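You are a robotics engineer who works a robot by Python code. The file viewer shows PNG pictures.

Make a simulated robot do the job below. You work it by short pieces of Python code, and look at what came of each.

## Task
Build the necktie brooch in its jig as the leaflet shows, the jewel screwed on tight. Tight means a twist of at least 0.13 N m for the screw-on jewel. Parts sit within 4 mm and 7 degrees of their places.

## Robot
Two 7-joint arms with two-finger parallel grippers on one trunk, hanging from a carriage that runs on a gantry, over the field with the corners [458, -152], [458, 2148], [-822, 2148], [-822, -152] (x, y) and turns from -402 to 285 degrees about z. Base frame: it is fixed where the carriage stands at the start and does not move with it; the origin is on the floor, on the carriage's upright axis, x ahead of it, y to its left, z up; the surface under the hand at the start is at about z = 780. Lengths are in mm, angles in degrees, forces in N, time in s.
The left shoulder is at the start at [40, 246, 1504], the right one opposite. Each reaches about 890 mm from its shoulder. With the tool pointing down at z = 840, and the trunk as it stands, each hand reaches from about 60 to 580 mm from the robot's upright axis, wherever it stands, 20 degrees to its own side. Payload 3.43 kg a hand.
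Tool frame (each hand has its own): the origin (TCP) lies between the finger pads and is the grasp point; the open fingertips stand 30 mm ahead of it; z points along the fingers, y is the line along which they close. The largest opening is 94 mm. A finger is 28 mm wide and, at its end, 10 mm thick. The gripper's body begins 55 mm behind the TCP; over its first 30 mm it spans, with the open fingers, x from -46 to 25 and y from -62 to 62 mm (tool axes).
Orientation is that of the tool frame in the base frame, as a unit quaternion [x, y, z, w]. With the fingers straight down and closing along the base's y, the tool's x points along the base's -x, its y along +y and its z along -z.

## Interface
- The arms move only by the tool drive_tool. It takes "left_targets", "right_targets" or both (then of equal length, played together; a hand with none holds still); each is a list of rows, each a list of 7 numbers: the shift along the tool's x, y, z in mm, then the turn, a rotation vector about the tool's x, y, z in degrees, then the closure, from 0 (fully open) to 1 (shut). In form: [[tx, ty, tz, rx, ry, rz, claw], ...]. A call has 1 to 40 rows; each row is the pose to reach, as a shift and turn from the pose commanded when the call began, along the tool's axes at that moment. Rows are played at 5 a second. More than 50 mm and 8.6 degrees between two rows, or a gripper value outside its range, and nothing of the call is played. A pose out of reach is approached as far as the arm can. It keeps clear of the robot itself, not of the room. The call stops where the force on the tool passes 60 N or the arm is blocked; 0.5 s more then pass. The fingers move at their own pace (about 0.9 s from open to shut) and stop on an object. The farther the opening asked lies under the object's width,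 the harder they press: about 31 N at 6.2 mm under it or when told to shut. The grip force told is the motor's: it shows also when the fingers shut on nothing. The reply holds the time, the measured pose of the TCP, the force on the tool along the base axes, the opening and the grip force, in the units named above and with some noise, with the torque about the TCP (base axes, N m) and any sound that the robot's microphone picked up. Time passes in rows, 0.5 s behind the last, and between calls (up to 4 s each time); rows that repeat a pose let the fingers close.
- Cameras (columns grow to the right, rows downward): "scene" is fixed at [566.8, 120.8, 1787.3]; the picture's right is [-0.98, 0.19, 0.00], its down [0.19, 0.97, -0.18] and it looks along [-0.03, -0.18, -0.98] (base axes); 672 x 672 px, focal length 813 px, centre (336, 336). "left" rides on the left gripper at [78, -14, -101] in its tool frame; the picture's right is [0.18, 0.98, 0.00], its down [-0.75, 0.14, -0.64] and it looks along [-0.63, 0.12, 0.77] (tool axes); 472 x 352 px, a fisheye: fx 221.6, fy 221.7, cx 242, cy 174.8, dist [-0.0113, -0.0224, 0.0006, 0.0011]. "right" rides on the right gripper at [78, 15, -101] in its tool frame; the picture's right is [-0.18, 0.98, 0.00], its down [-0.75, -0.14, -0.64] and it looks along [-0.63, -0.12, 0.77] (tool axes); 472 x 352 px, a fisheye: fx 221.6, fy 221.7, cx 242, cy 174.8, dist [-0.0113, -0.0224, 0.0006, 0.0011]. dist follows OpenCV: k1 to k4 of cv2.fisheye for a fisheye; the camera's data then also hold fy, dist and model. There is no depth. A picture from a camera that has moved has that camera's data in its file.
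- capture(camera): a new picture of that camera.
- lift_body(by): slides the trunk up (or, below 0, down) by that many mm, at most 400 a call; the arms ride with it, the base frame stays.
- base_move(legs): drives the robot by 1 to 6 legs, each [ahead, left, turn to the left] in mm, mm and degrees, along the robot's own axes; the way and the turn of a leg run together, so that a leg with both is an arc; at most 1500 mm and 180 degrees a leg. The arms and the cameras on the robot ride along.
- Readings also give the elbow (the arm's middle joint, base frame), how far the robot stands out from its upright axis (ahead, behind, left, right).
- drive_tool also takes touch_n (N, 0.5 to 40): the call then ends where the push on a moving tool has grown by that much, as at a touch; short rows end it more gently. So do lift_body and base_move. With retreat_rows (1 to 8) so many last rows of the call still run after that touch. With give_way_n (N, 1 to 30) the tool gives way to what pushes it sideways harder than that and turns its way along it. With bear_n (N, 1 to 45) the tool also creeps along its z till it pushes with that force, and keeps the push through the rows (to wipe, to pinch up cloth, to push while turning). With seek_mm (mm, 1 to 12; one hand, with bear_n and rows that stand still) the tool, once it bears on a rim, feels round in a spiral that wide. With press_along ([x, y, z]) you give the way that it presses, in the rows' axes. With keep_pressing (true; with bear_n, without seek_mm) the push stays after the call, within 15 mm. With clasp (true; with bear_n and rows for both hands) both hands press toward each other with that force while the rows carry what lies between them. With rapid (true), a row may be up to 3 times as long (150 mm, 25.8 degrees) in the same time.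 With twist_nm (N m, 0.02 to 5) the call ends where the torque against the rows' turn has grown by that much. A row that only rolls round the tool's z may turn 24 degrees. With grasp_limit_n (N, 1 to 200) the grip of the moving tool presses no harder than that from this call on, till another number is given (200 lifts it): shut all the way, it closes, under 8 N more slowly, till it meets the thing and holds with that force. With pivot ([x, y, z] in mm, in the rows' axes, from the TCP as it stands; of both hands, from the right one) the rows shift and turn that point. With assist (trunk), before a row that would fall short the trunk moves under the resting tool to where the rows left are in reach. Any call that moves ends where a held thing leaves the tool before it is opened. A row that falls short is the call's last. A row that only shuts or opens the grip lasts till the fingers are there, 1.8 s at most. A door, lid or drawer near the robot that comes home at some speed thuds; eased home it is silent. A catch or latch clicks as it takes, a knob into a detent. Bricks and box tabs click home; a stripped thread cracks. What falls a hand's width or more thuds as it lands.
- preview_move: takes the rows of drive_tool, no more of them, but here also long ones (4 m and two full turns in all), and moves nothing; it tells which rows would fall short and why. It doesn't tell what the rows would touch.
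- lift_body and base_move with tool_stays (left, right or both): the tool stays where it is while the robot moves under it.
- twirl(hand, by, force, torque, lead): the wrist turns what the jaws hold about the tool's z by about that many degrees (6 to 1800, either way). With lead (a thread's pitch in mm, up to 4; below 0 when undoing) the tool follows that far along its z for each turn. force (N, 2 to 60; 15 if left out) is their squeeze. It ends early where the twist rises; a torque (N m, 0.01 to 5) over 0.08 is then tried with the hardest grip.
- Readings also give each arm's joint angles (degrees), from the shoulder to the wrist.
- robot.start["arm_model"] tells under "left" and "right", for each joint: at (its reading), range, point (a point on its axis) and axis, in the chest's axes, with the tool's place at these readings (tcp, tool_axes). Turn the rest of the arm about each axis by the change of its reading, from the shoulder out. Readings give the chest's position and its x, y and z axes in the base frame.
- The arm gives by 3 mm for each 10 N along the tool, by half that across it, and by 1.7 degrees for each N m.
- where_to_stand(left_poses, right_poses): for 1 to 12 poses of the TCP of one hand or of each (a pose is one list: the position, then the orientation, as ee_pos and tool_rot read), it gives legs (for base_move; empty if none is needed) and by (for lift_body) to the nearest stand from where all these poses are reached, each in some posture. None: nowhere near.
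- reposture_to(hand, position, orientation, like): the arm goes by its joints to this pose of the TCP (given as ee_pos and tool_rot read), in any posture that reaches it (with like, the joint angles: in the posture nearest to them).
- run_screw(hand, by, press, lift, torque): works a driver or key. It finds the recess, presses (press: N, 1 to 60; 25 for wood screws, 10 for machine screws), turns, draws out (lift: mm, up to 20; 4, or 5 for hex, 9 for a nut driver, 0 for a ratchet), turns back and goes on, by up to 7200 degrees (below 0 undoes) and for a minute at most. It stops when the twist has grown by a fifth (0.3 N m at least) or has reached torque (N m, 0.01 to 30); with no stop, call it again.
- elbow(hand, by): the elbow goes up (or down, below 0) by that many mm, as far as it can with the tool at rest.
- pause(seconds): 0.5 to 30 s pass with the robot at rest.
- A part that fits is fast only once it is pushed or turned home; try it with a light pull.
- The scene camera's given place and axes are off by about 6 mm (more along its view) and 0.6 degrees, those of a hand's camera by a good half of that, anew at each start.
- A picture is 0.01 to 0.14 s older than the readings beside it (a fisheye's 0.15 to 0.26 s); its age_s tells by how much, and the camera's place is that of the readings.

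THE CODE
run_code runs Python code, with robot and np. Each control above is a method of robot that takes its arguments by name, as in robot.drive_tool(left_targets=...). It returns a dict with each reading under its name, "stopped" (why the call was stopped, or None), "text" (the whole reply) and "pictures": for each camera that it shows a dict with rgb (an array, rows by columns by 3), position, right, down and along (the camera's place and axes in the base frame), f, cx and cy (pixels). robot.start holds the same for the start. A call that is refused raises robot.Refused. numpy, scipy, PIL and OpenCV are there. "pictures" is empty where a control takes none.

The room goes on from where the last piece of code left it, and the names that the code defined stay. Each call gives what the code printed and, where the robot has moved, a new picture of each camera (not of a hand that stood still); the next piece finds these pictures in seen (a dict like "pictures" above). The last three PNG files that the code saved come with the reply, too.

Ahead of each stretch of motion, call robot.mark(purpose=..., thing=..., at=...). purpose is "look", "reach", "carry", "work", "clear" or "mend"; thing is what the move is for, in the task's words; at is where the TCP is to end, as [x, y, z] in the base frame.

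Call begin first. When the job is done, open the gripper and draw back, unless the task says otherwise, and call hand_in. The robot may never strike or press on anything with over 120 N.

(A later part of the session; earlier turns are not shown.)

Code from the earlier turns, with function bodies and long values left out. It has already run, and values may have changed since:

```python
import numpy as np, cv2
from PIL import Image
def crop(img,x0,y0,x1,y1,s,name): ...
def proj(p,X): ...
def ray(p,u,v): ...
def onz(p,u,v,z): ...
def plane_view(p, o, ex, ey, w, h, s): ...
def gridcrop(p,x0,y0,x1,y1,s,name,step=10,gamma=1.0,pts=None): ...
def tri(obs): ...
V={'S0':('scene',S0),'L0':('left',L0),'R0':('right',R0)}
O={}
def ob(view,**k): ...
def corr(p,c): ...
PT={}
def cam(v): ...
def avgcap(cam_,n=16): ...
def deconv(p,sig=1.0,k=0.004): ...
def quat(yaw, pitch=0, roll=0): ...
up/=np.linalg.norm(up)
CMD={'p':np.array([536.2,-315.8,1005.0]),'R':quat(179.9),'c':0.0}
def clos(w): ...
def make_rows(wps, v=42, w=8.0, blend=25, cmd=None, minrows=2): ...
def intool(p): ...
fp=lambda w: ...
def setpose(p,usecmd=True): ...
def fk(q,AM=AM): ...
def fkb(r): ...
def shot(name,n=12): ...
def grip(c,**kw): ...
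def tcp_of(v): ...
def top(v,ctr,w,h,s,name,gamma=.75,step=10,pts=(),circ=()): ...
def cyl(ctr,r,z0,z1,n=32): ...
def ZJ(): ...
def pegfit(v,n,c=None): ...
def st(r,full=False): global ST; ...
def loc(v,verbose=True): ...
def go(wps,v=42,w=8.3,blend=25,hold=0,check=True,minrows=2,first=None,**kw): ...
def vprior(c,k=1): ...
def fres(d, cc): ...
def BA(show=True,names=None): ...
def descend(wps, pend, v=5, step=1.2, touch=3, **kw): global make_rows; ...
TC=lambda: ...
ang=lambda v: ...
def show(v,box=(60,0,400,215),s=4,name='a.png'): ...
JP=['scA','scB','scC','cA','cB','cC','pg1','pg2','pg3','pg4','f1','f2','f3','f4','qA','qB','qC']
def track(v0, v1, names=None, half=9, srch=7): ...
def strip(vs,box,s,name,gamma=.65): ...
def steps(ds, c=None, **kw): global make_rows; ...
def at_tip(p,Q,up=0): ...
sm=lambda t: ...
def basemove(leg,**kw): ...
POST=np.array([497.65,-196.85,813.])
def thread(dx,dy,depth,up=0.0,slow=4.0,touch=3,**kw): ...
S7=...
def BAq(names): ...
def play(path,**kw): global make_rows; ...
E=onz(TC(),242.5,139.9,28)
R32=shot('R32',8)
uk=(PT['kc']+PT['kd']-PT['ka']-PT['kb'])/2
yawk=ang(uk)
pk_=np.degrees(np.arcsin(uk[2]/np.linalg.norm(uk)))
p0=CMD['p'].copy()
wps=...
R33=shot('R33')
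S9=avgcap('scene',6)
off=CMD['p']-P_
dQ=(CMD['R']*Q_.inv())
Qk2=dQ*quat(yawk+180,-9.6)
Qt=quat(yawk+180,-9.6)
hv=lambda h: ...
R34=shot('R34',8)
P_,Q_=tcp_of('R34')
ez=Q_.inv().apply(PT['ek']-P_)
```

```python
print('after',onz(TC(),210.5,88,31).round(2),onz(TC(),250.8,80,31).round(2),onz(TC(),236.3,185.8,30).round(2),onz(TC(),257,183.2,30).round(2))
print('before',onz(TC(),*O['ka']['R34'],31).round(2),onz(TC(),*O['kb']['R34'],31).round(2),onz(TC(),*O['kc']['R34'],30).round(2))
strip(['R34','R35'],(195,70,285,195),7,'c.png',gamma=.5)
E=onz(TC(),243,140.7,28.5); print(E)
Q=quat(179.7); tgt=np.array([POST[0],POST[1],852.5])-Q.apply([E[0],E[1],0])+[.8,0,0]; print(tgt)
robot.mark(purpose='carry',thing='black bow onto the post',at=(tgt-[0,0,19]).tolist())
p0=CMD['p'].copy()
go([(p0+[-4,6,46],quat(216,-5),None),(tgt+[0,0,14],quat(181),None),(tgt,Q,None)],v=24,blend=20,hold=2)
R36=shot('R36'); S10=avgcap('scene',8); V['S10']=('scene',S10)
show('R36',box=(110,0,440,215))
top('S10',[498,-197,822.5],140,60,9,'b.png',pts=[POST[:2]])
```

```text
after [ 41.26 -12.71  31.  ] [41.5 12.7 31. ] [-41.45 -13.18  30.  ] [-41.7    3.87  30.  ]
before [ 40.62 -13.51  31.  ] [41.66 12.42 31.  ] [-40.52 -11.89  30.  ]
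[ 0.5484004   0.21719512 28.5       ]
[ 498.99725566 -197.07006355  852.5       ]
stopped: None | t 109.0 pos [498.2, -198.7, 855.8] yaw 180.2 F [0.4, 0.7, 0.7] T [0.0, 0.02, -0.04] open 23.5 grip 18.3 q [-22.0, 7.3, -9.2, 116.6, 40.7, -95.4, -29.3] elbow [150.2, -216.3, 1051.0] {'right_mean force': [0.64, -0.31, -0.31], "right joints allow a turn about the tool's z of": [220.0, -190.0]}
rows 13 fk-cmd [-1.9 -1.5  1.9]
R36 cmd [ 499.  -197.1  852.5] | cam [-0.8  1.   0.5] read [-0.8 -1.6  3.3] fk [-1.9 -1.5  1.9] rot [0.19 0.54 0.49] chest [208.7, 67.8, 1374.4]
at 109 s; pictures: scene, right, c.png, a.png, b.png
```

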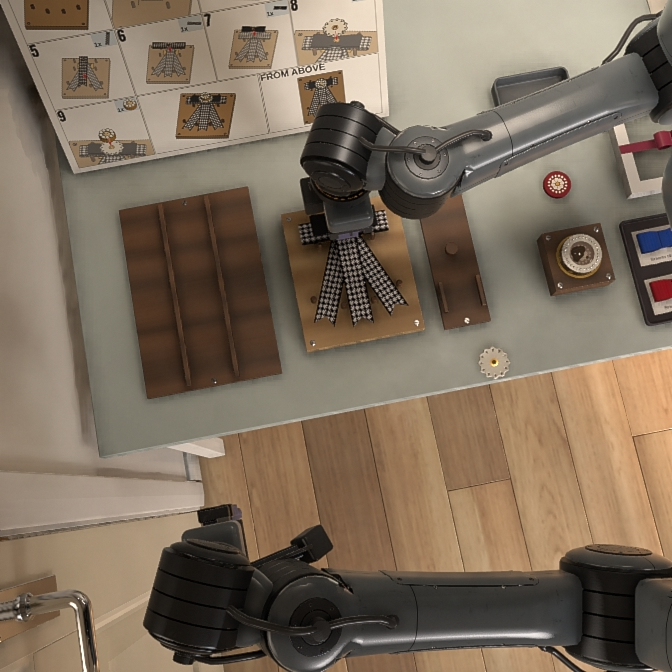

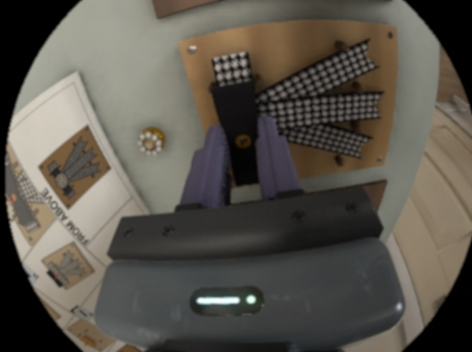

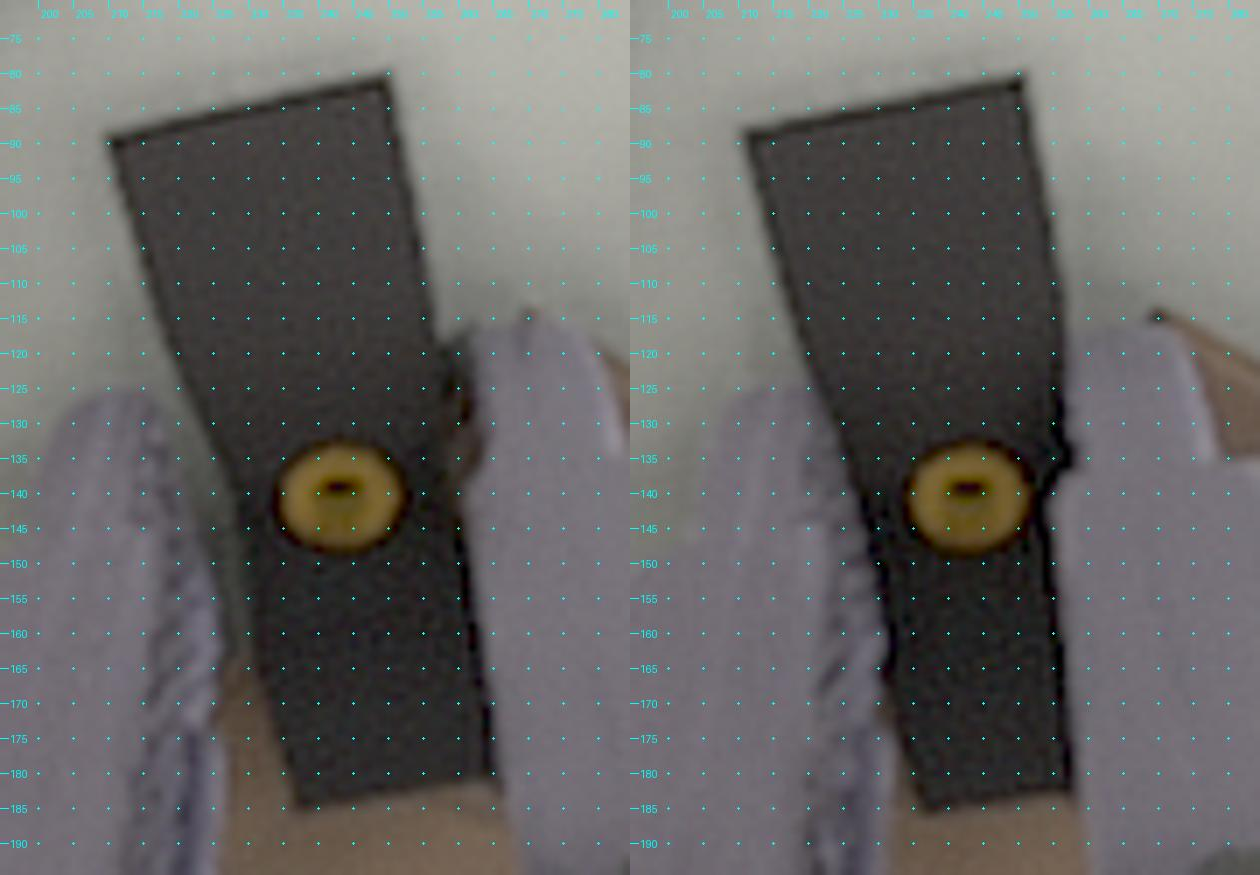

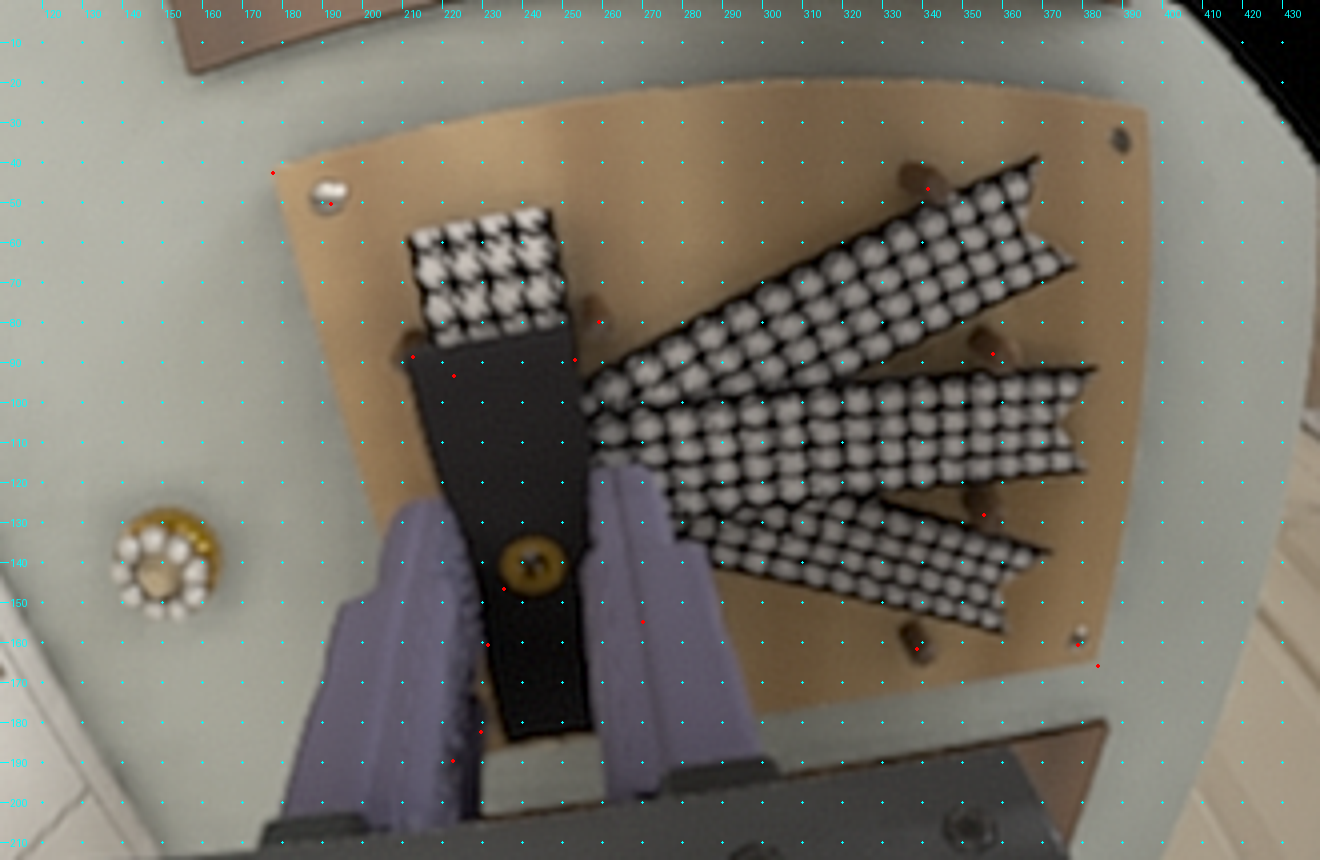

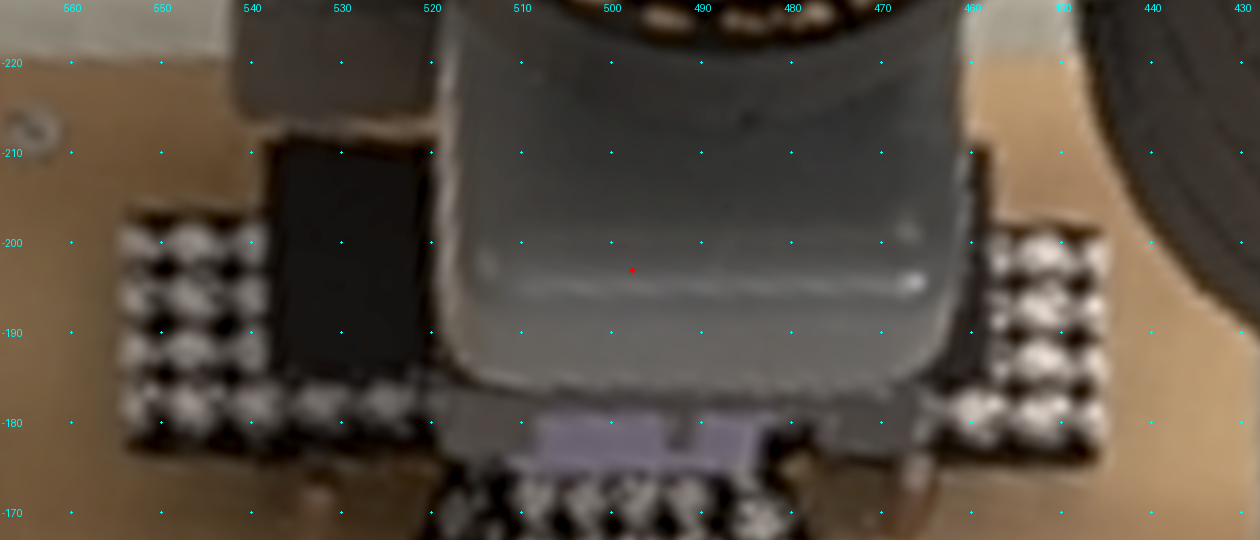

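```python
JP=JP+['scD','cD']
ob('R36',scB=(191.6,48.2),cB=(177,41),scC=(379,158.7),cC=(384,164.2),scD=(389.8,34.3),cD=(396,26.7),f1=(338.6,160),jew=(148.7,144.4),tsA=(157.2,18.3),trD=(386.3,179))
loc('R36'); P_,Q_=tcp_of('R36'); E=onz(TC(),242.9,140.7,28.5); e=P_+Q_.apply(E); print('eyelet',e,POST-e)
e[0]=(e[0]+498.2)/2; d=POST-e
assert np.abs(d[:2]).max()<2.5
r=thread(d[0],d[1]-.2,P_[2]-832,up=-(P_[2]-849.5),slow=5.5)
R37=shot('R37',8); track('R36','R37',JP+['jew'])
P_,Q_=tcp_of('R37'); print('eyelet',P_+Q_.apply(E))
show('R37',box=(110,0,440,215))
gridcrop(R37,185,75,305,170,11,'b.png',gamma=.55,pts=proj(cam('R37'),np.array([POST])))
```

```text
R36 true tcp [ 499.23 -197.87  854.6 ] true-read [ 1.3 -0.1  0.6] true-cmd [ 0.2 -0.8  2.1] rot-cmd [0.46 0.38 0.39] yaw 180.09 tip [ 499.03 -197.63  824.6 ]
{'scB': [-0.1, 0.6], 'scC': [-0.3, 0.1], 'cB': [-0.1, 0.2], 'cC': [-0.3, -0.2], 'f1': [-0.1, -0.4], 'jew': [-0.2, -0.2], 'tsA': [0.5, 0.1], 'scD': [0.2, -0.0], 'cD': [0.9, -0.3], 'trD': [0.7, 0.5]}
eyelet [ 498.47503147 -197.49671501  826.10937563] [ -0.82503147   0.64671501 -13.10937563]
stopped: stopped in row 16 (right hand): the force on the tool changed by as much as was asked; the commanded pose now lies on the row's line, as far along as the tool got | t 112.6 pos [497.9, -195.3, 835.6] yaw 180.2 F [0.3, -0.3, -0.1] T [0.0, 0.0, -0.04] open 23.5 grip 17.4 q [-21.9, 4.2, -7.5, 113.4, 40.1, -92.1, -31.5] elbow [150.0, -198.3, 1047.7] {"right joints allow a turn about the tool's z of": [230.0, -210.0]}
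rows 16 cmd now [ 498.3 -196.6  835.6]
R37 cmd [ 498.3 -196.6  835.6] | cam [ 0.   0.7 -1. ] read [-0.4  1.3 -0. ] fk [-1.  -0.6  0. ] rot [0.16 0.54 0.42] chest [208.8, 67.8, 1374.4]
{'scB': 0.94, 'scC': 0.96, 'cB': 0.97, 'cC': 0.98, 'f1': 0.96, 'jew': 0.91, 'scD': 0.99, 'cD': 0.99}
R37 true tcp [ 499.18 -196.52  835.45] true-read [ 1.3 -0.   0. ] true-cmd [ 0.9  0.1 -0.2] rot-cmd [0.33 0.58 0.42] yaw 180.12 tip [ 498.88 -196.35  805.45]
{'scB': [0.1, 0.7], 'scC': [-0.2, 0.2], 'cB': [0.0, 0.2], 'cC': [-0.1, -0.1], 'f1': [-0.0, -0.1], 'jew': [-0.1, -0.3], 'scD': [0.1, -0.1], 'cD': [0.8, -0.2]}
eyelet [ 498.33247059 -196.20873946  806.96061278]
at 113 s; pictures: scene, right, a.png, b.png
```

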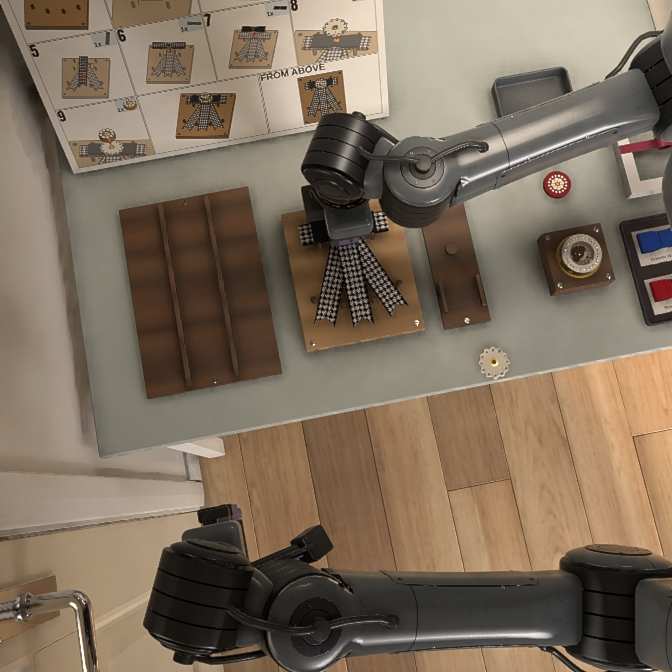

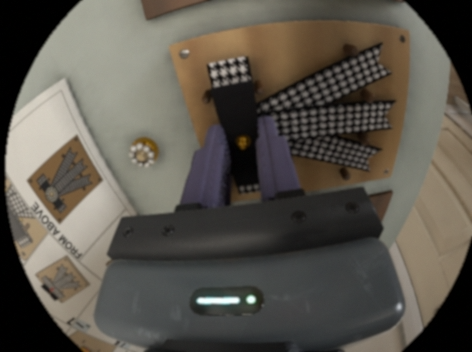

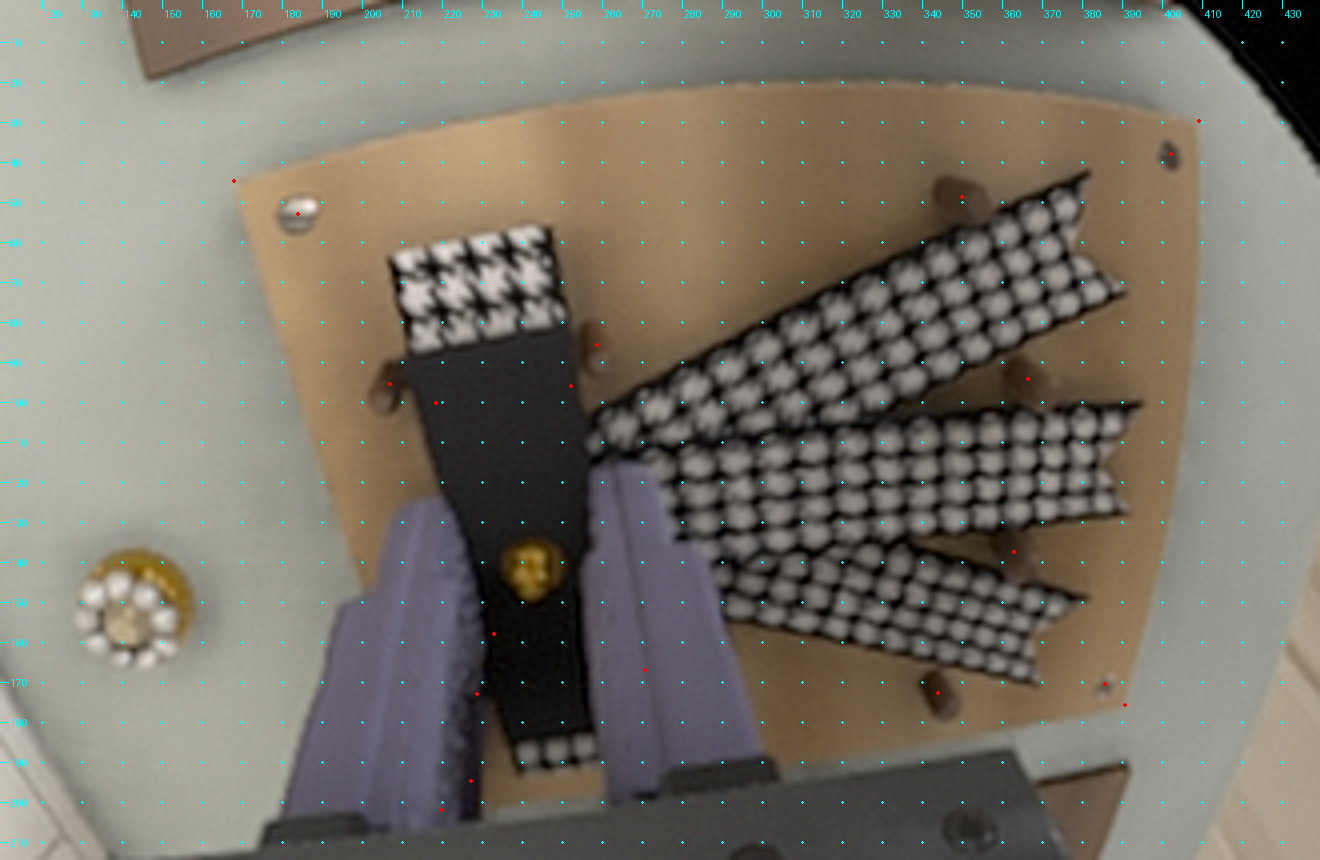

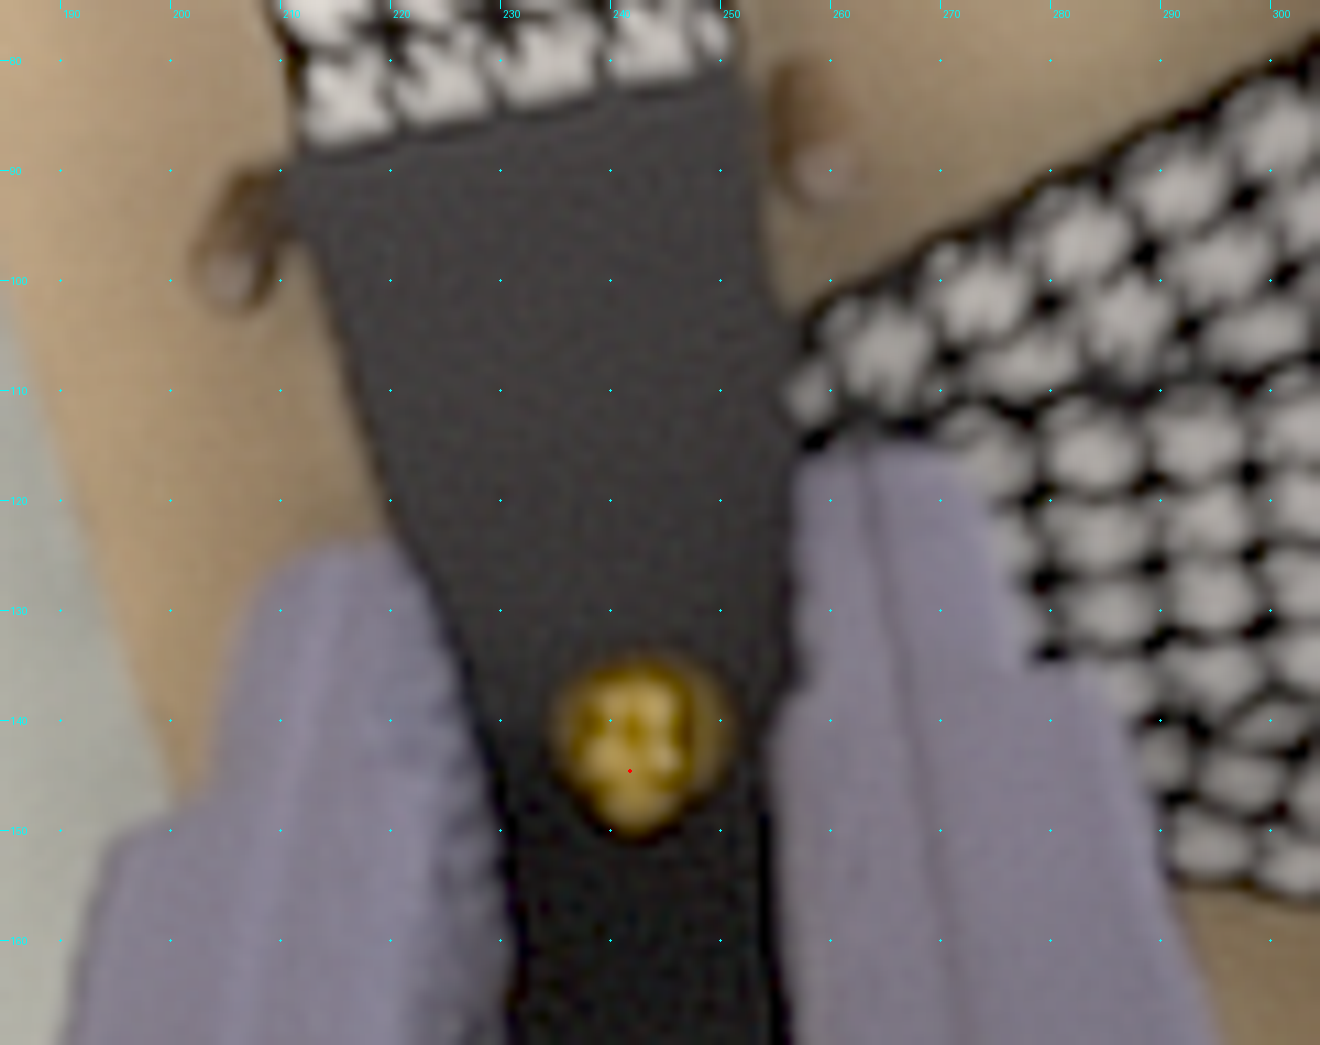

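```python
lo=np.array([617,-343,779])+up*151
def leaf(v,px,py,w,h,s): return plane_view(cam(v),lo+np.array([-1,0,0])*(px/3.2-215)-up*(py/3.2-155),[-1,0,0],-up,w,h,s)
V['S9']=('scene',S9); V['S7']=('scene',S7)
A8=leaf('R1',1160,565,100,64,13); B8=leaf('S7',1160,565,100,64,13)
Image.fromarray(A8).save('a.png'); Image.fromarray(B8).save('b.png')
top('S7',[346.8,4.7,777],60,60,14,'c.png',gamma=1.3)
```

```text
at 113 s; pictures: a.png, b.png, c.png
```

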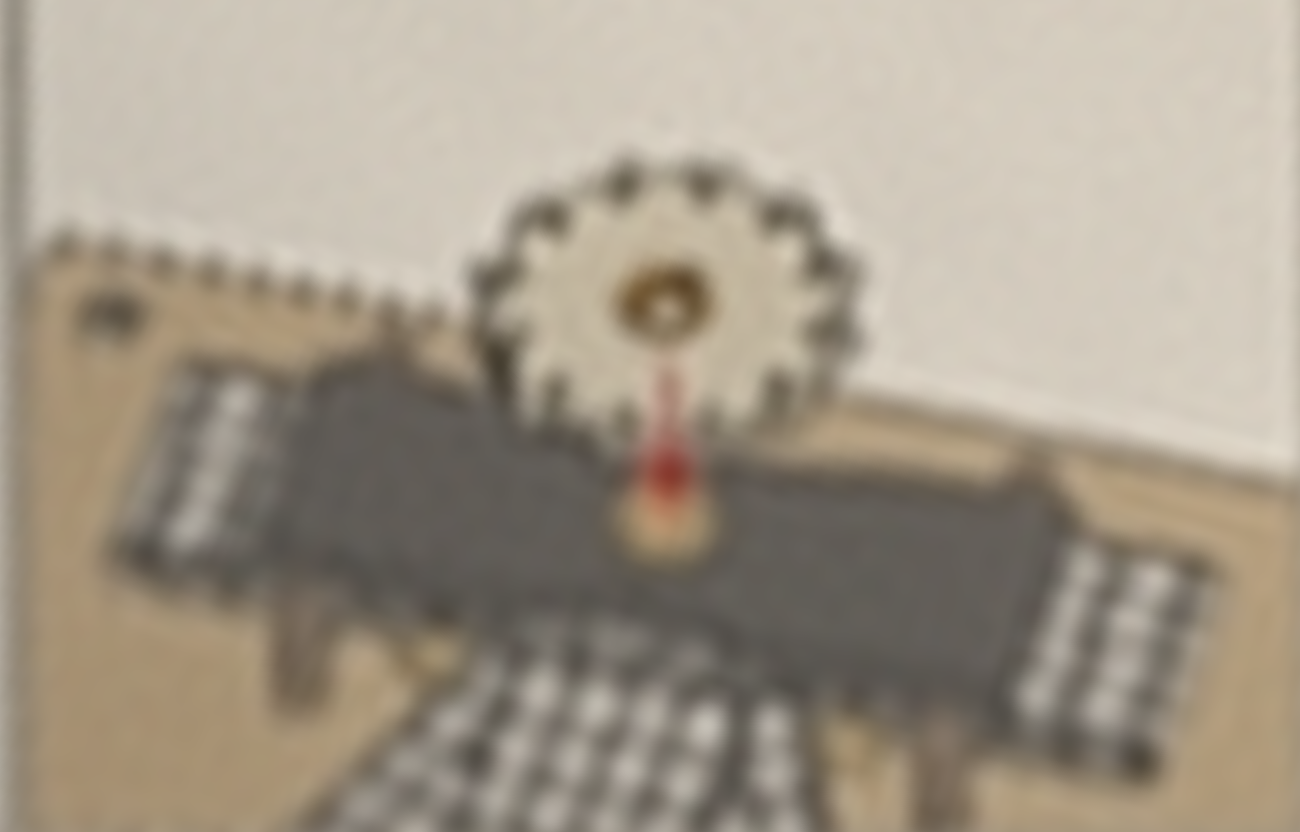

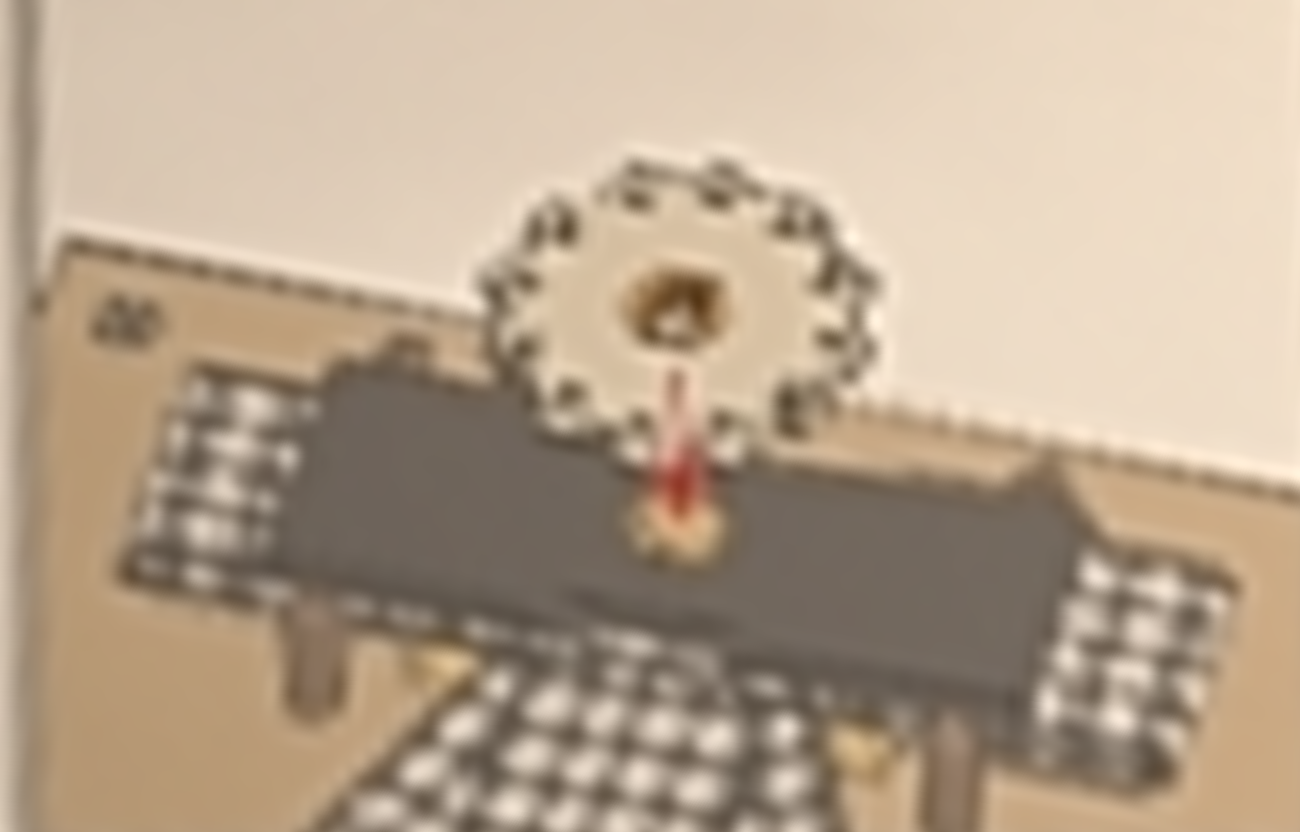

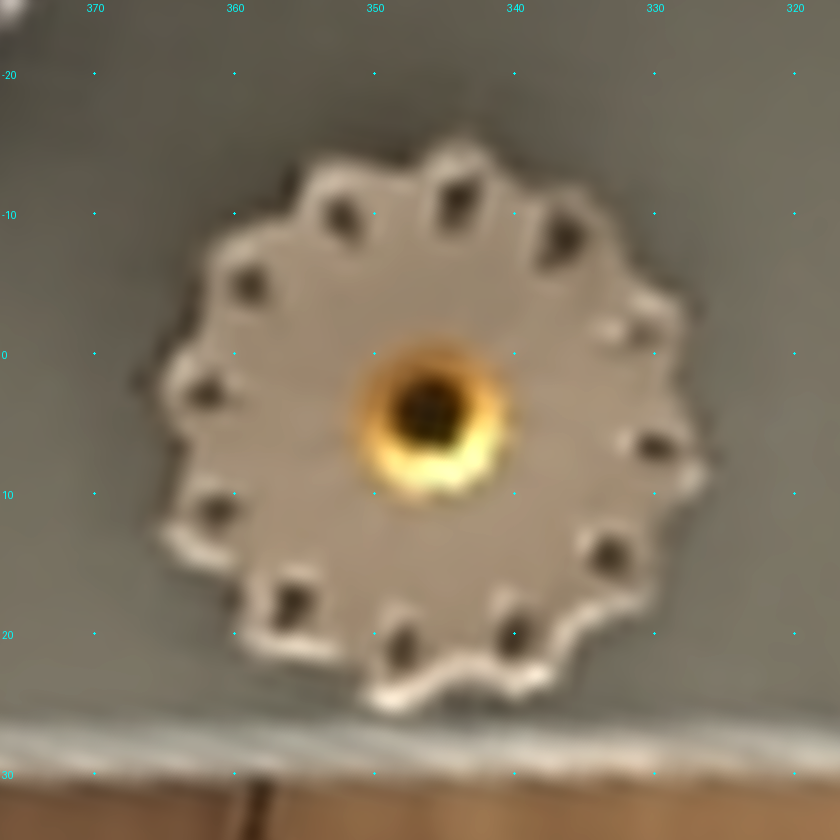

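```python
p0=CMD['p'].copy(); Ql=quat(217.7); gl=np.array([346.3,4.7,810.0])-Ql.apply([1.5,0,0])
wps=[(p0+[0,0,30],quat(182),clos(38)),(gl+[0,0,52],quat(216),clos(50)),(gl+[0,0,20],Ql,None)]
t=robot.preview_move(right_targets=make_rows(wps+[(gl,Ql,None)],34,8.3,16)[0])['text']; print(t)
assert 'every row' in t
robot.mark(purpose='clear',thing='black bow',at=CMD['p'].tolist())
grip(clos(33))
robot.mark(purpose='reach',thing='lace rosette',at=gl.tolist())
go(wps,v=34,blend=16,hold=1)
R38=shot('R38'); S11=avgcap('scene',6); V['S11']=('scene',S11)
gridcrop(R38,40,0,390,215,4,'a.png',gamma=.8,pts=proj(cam('R38'),np.array([PT[k] for k in JP+['el','sE','ped']])))
top('R38',[346.3,4.7,777],60,60,14,'b.png',gamma=1,step=5)
top('S11',[498,-150,800],180,200,5,'c.png',pts=[POST[:2]])
```

```text
every row is in reach
stopped: None | t 113.4 pos [497.6, -195.7, 836.4] yaw 180.2 F [-0.6, 0.7, -0.8] T [-0.01, 0.01, 0.02] open 33.3 grip 0.0 q [-22.1, 4.2, -7.5, 113.5, 40.1, -92.0, -31.5] elbow [150.6, -199.2, 1047.0] {'right_mean force': [0.02, -0.09, 0.17], "right joints allow a turn about the tool's z of": [230.0, -210.0]}
stopped: None | t 116.2 pos [346.4, 0.7, 829.8] yaw 217.7 F [0.1, 0.1, 1.1] T [0.01, -0.01, 0.03] open 49.3 grip 0.1 q [-13.7, 28.7, -65.6, 118.8, 24.7, -87.0, 6.5] elbow [189.4, -316.2, 1071.8] {"right joints allow a turn about the tool's z of": [210.0, -250.0]}
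rows 12 fk-cmd [-2.8 -4.6  0.5]
R38 cmd [347.5   5.6 830. ] | cam [-2.2 -2.6 -0.2] read [-1.1 -4.9 -0.2] fk [-2.8 -4.6  0.5] rot [0.11 0.09 0.04] chest [208.8, 67.8, 1374.4]
at 116 s; pictures: scene, right, a.png, b.png, c.png
```

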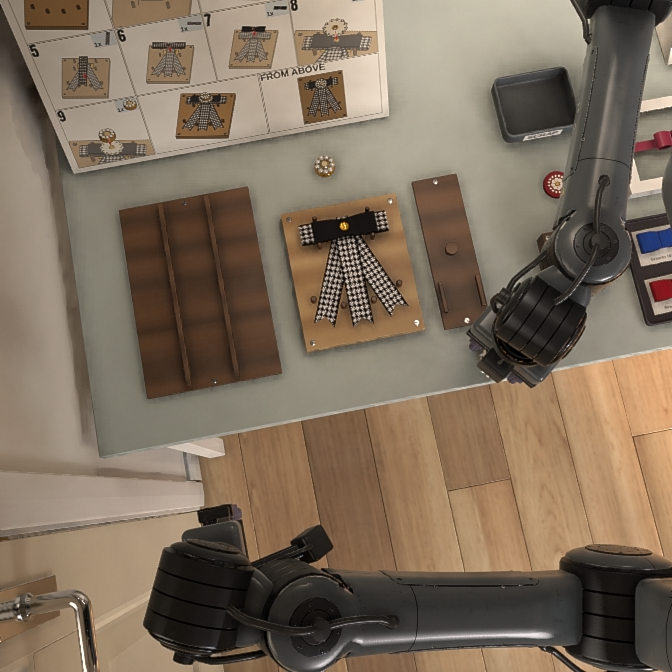

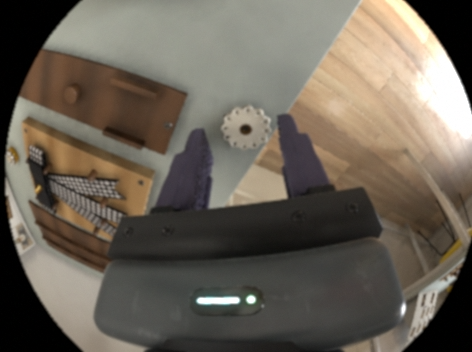

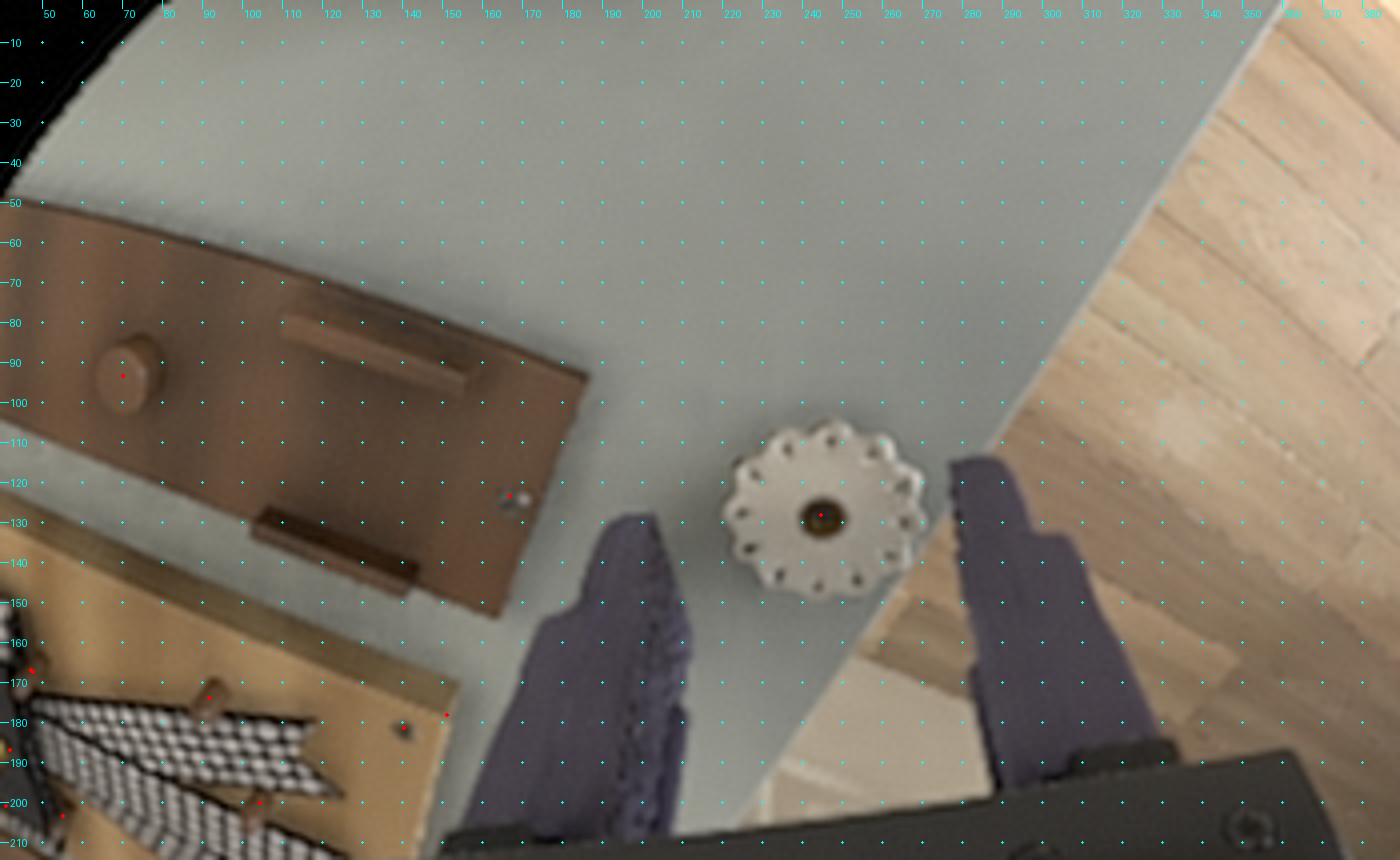

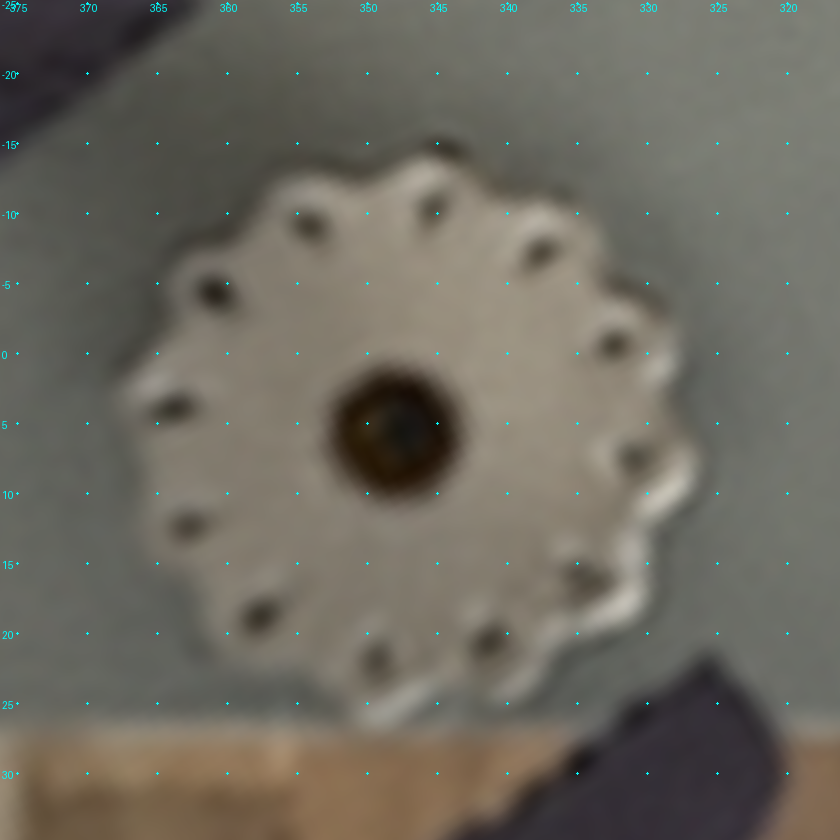

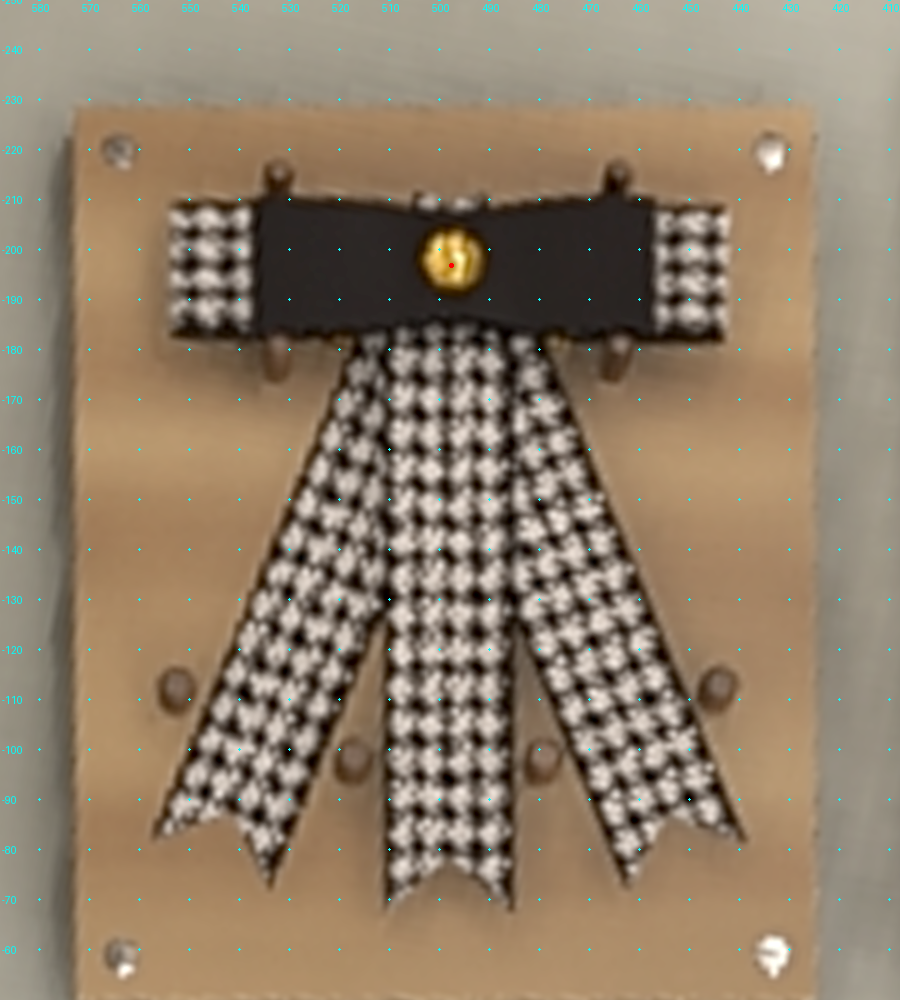

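```python
ob('R38',el=(245.3,129),sE=(167.9,124.3),ped=(70.2,94.2),scD=(140.5,182),cD=(151.5,178.5))
BAq(['el','R38'])
P_,Q_=tcp_of('R38'); off=CMD['p']-P_; print(off,Q_.inv().apply(PT['el']-P_))
gl=np.array([*PT['el'][:2],0])-Ql.apply([1.5,0,0])+off*[.7,.7,0]
r=descend([(gl+[0,0,814],Ql,clos(48))],gl+[0,0,805],step=1.0)
R39=shot('R39',8); track('R38','R39',['el','sE','ped','scD','cD'])
P_,Q_=tcp_of('R39'); ez=Q_.inv().apply(PT['el']-P_); print(ez)
if r['stopped'] and ez[2]<34.5 and abs(ez[1])<2.0 and -1.5<ez[0]<4.5:
    grip(1.0,grasp_limit_n=15)
    R40=shot('R40',8)
    gridcrop(R40,180,90,310,190,10,'a.png',gamma=.7)
else: gridcrop(R39,180,90,310,190,10,'a.png',gamma=.7)
```

```text
right [-0.08  0.92 -1.83 -0.11 -0.18 -0.08] +- [0.19 0.63 0.71 0.07 0.07 0.07]
el [346.7   4.9 778.6] [0.4 0.4 1.1] {}
R38 [345.4   1.9 829.8] [-0.3 -0.3 -0.3] [-0.01  0.07 -0.03]
[2.04299849 3.69927141 0.17181733] [-2.84530438  1.41349188 51.23036845]
stopped: stopped in row 13 (right hand): the force on the tool changed by as much as was asked; the commanded pose now lies on the row's line, as far along as the tool got | t 119.2 pos [346.3, 8.1, 809.7] yaw 218.3 F [0.1, 0.2, 0.3] T [0.01, 0.03, 0.0] open 49.3 grip 0.2 q [-15.1, 26.3, -63.5, 114.6, 23.6, -84.2, 4.8] elbow [180.7, -303.0, 1066.1] {"right joints allow a turn about the tool's z of": [220.0, -270.0]}
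rows 14 cmd now [349.3   8.4 809.9]
R39 cmd [349.3   8.4 809.9] | cam [-2.   0.2  0.5] read [-3.  -0.3 -0.2] fk [-3.4 -2.1  0.1] rot [0.11 0.1  0.56] chest [208.7, 67.8, 1374.4]
{'el': 0.98, 'ped': 0.96, 'scD': 0.96, 'cD': 0.94}
R39 true tcp [347.8    7.21 809.61] true-read [ 0.9 -0.3 -0.3] true-cmd [-1.5 -1.2 -0.2] rot-cmd [0.15 0.05 0.56] yaw 218.26 tip [347.77   7.29 779.61]
{'el': [-0.1, -0.0], 'ped': [0.2, 0.0], 'scD': [0.1, -0.0], 'cD': [-0.1, 0.0]}
[ 2.34789262 -1.2346984  31.0037185 ]
stopped: None | t 120.3 pos [347.4, 8.8, 810.0] yaw 218.1 F [0.5, 0.0, 0.7] T [-0.02, -0.01, 0.0] open 38.7 grip 13.2 q [-15.7, 25.9, -62.5, 114.6, 23.3, -84.3, 4.2] elbow [176.0, -297.9, 1064.0] {'right_mean force': [0.07, -0.3, 0.3], "right joints allow a turn about the tool's z of": [220.0, -270.0]}
R40 cmd [349.3   8.4 809.9] | cam [-1.9 -0.3 -0.7] read [-1.9  0.4  0.1] fk [-2.5 -2.1  0.3] rot [0.12 0.4  0.44] chest [208.7, 67.8, 1374.4]
at 120 s; pictures: scene, right, a.png
```

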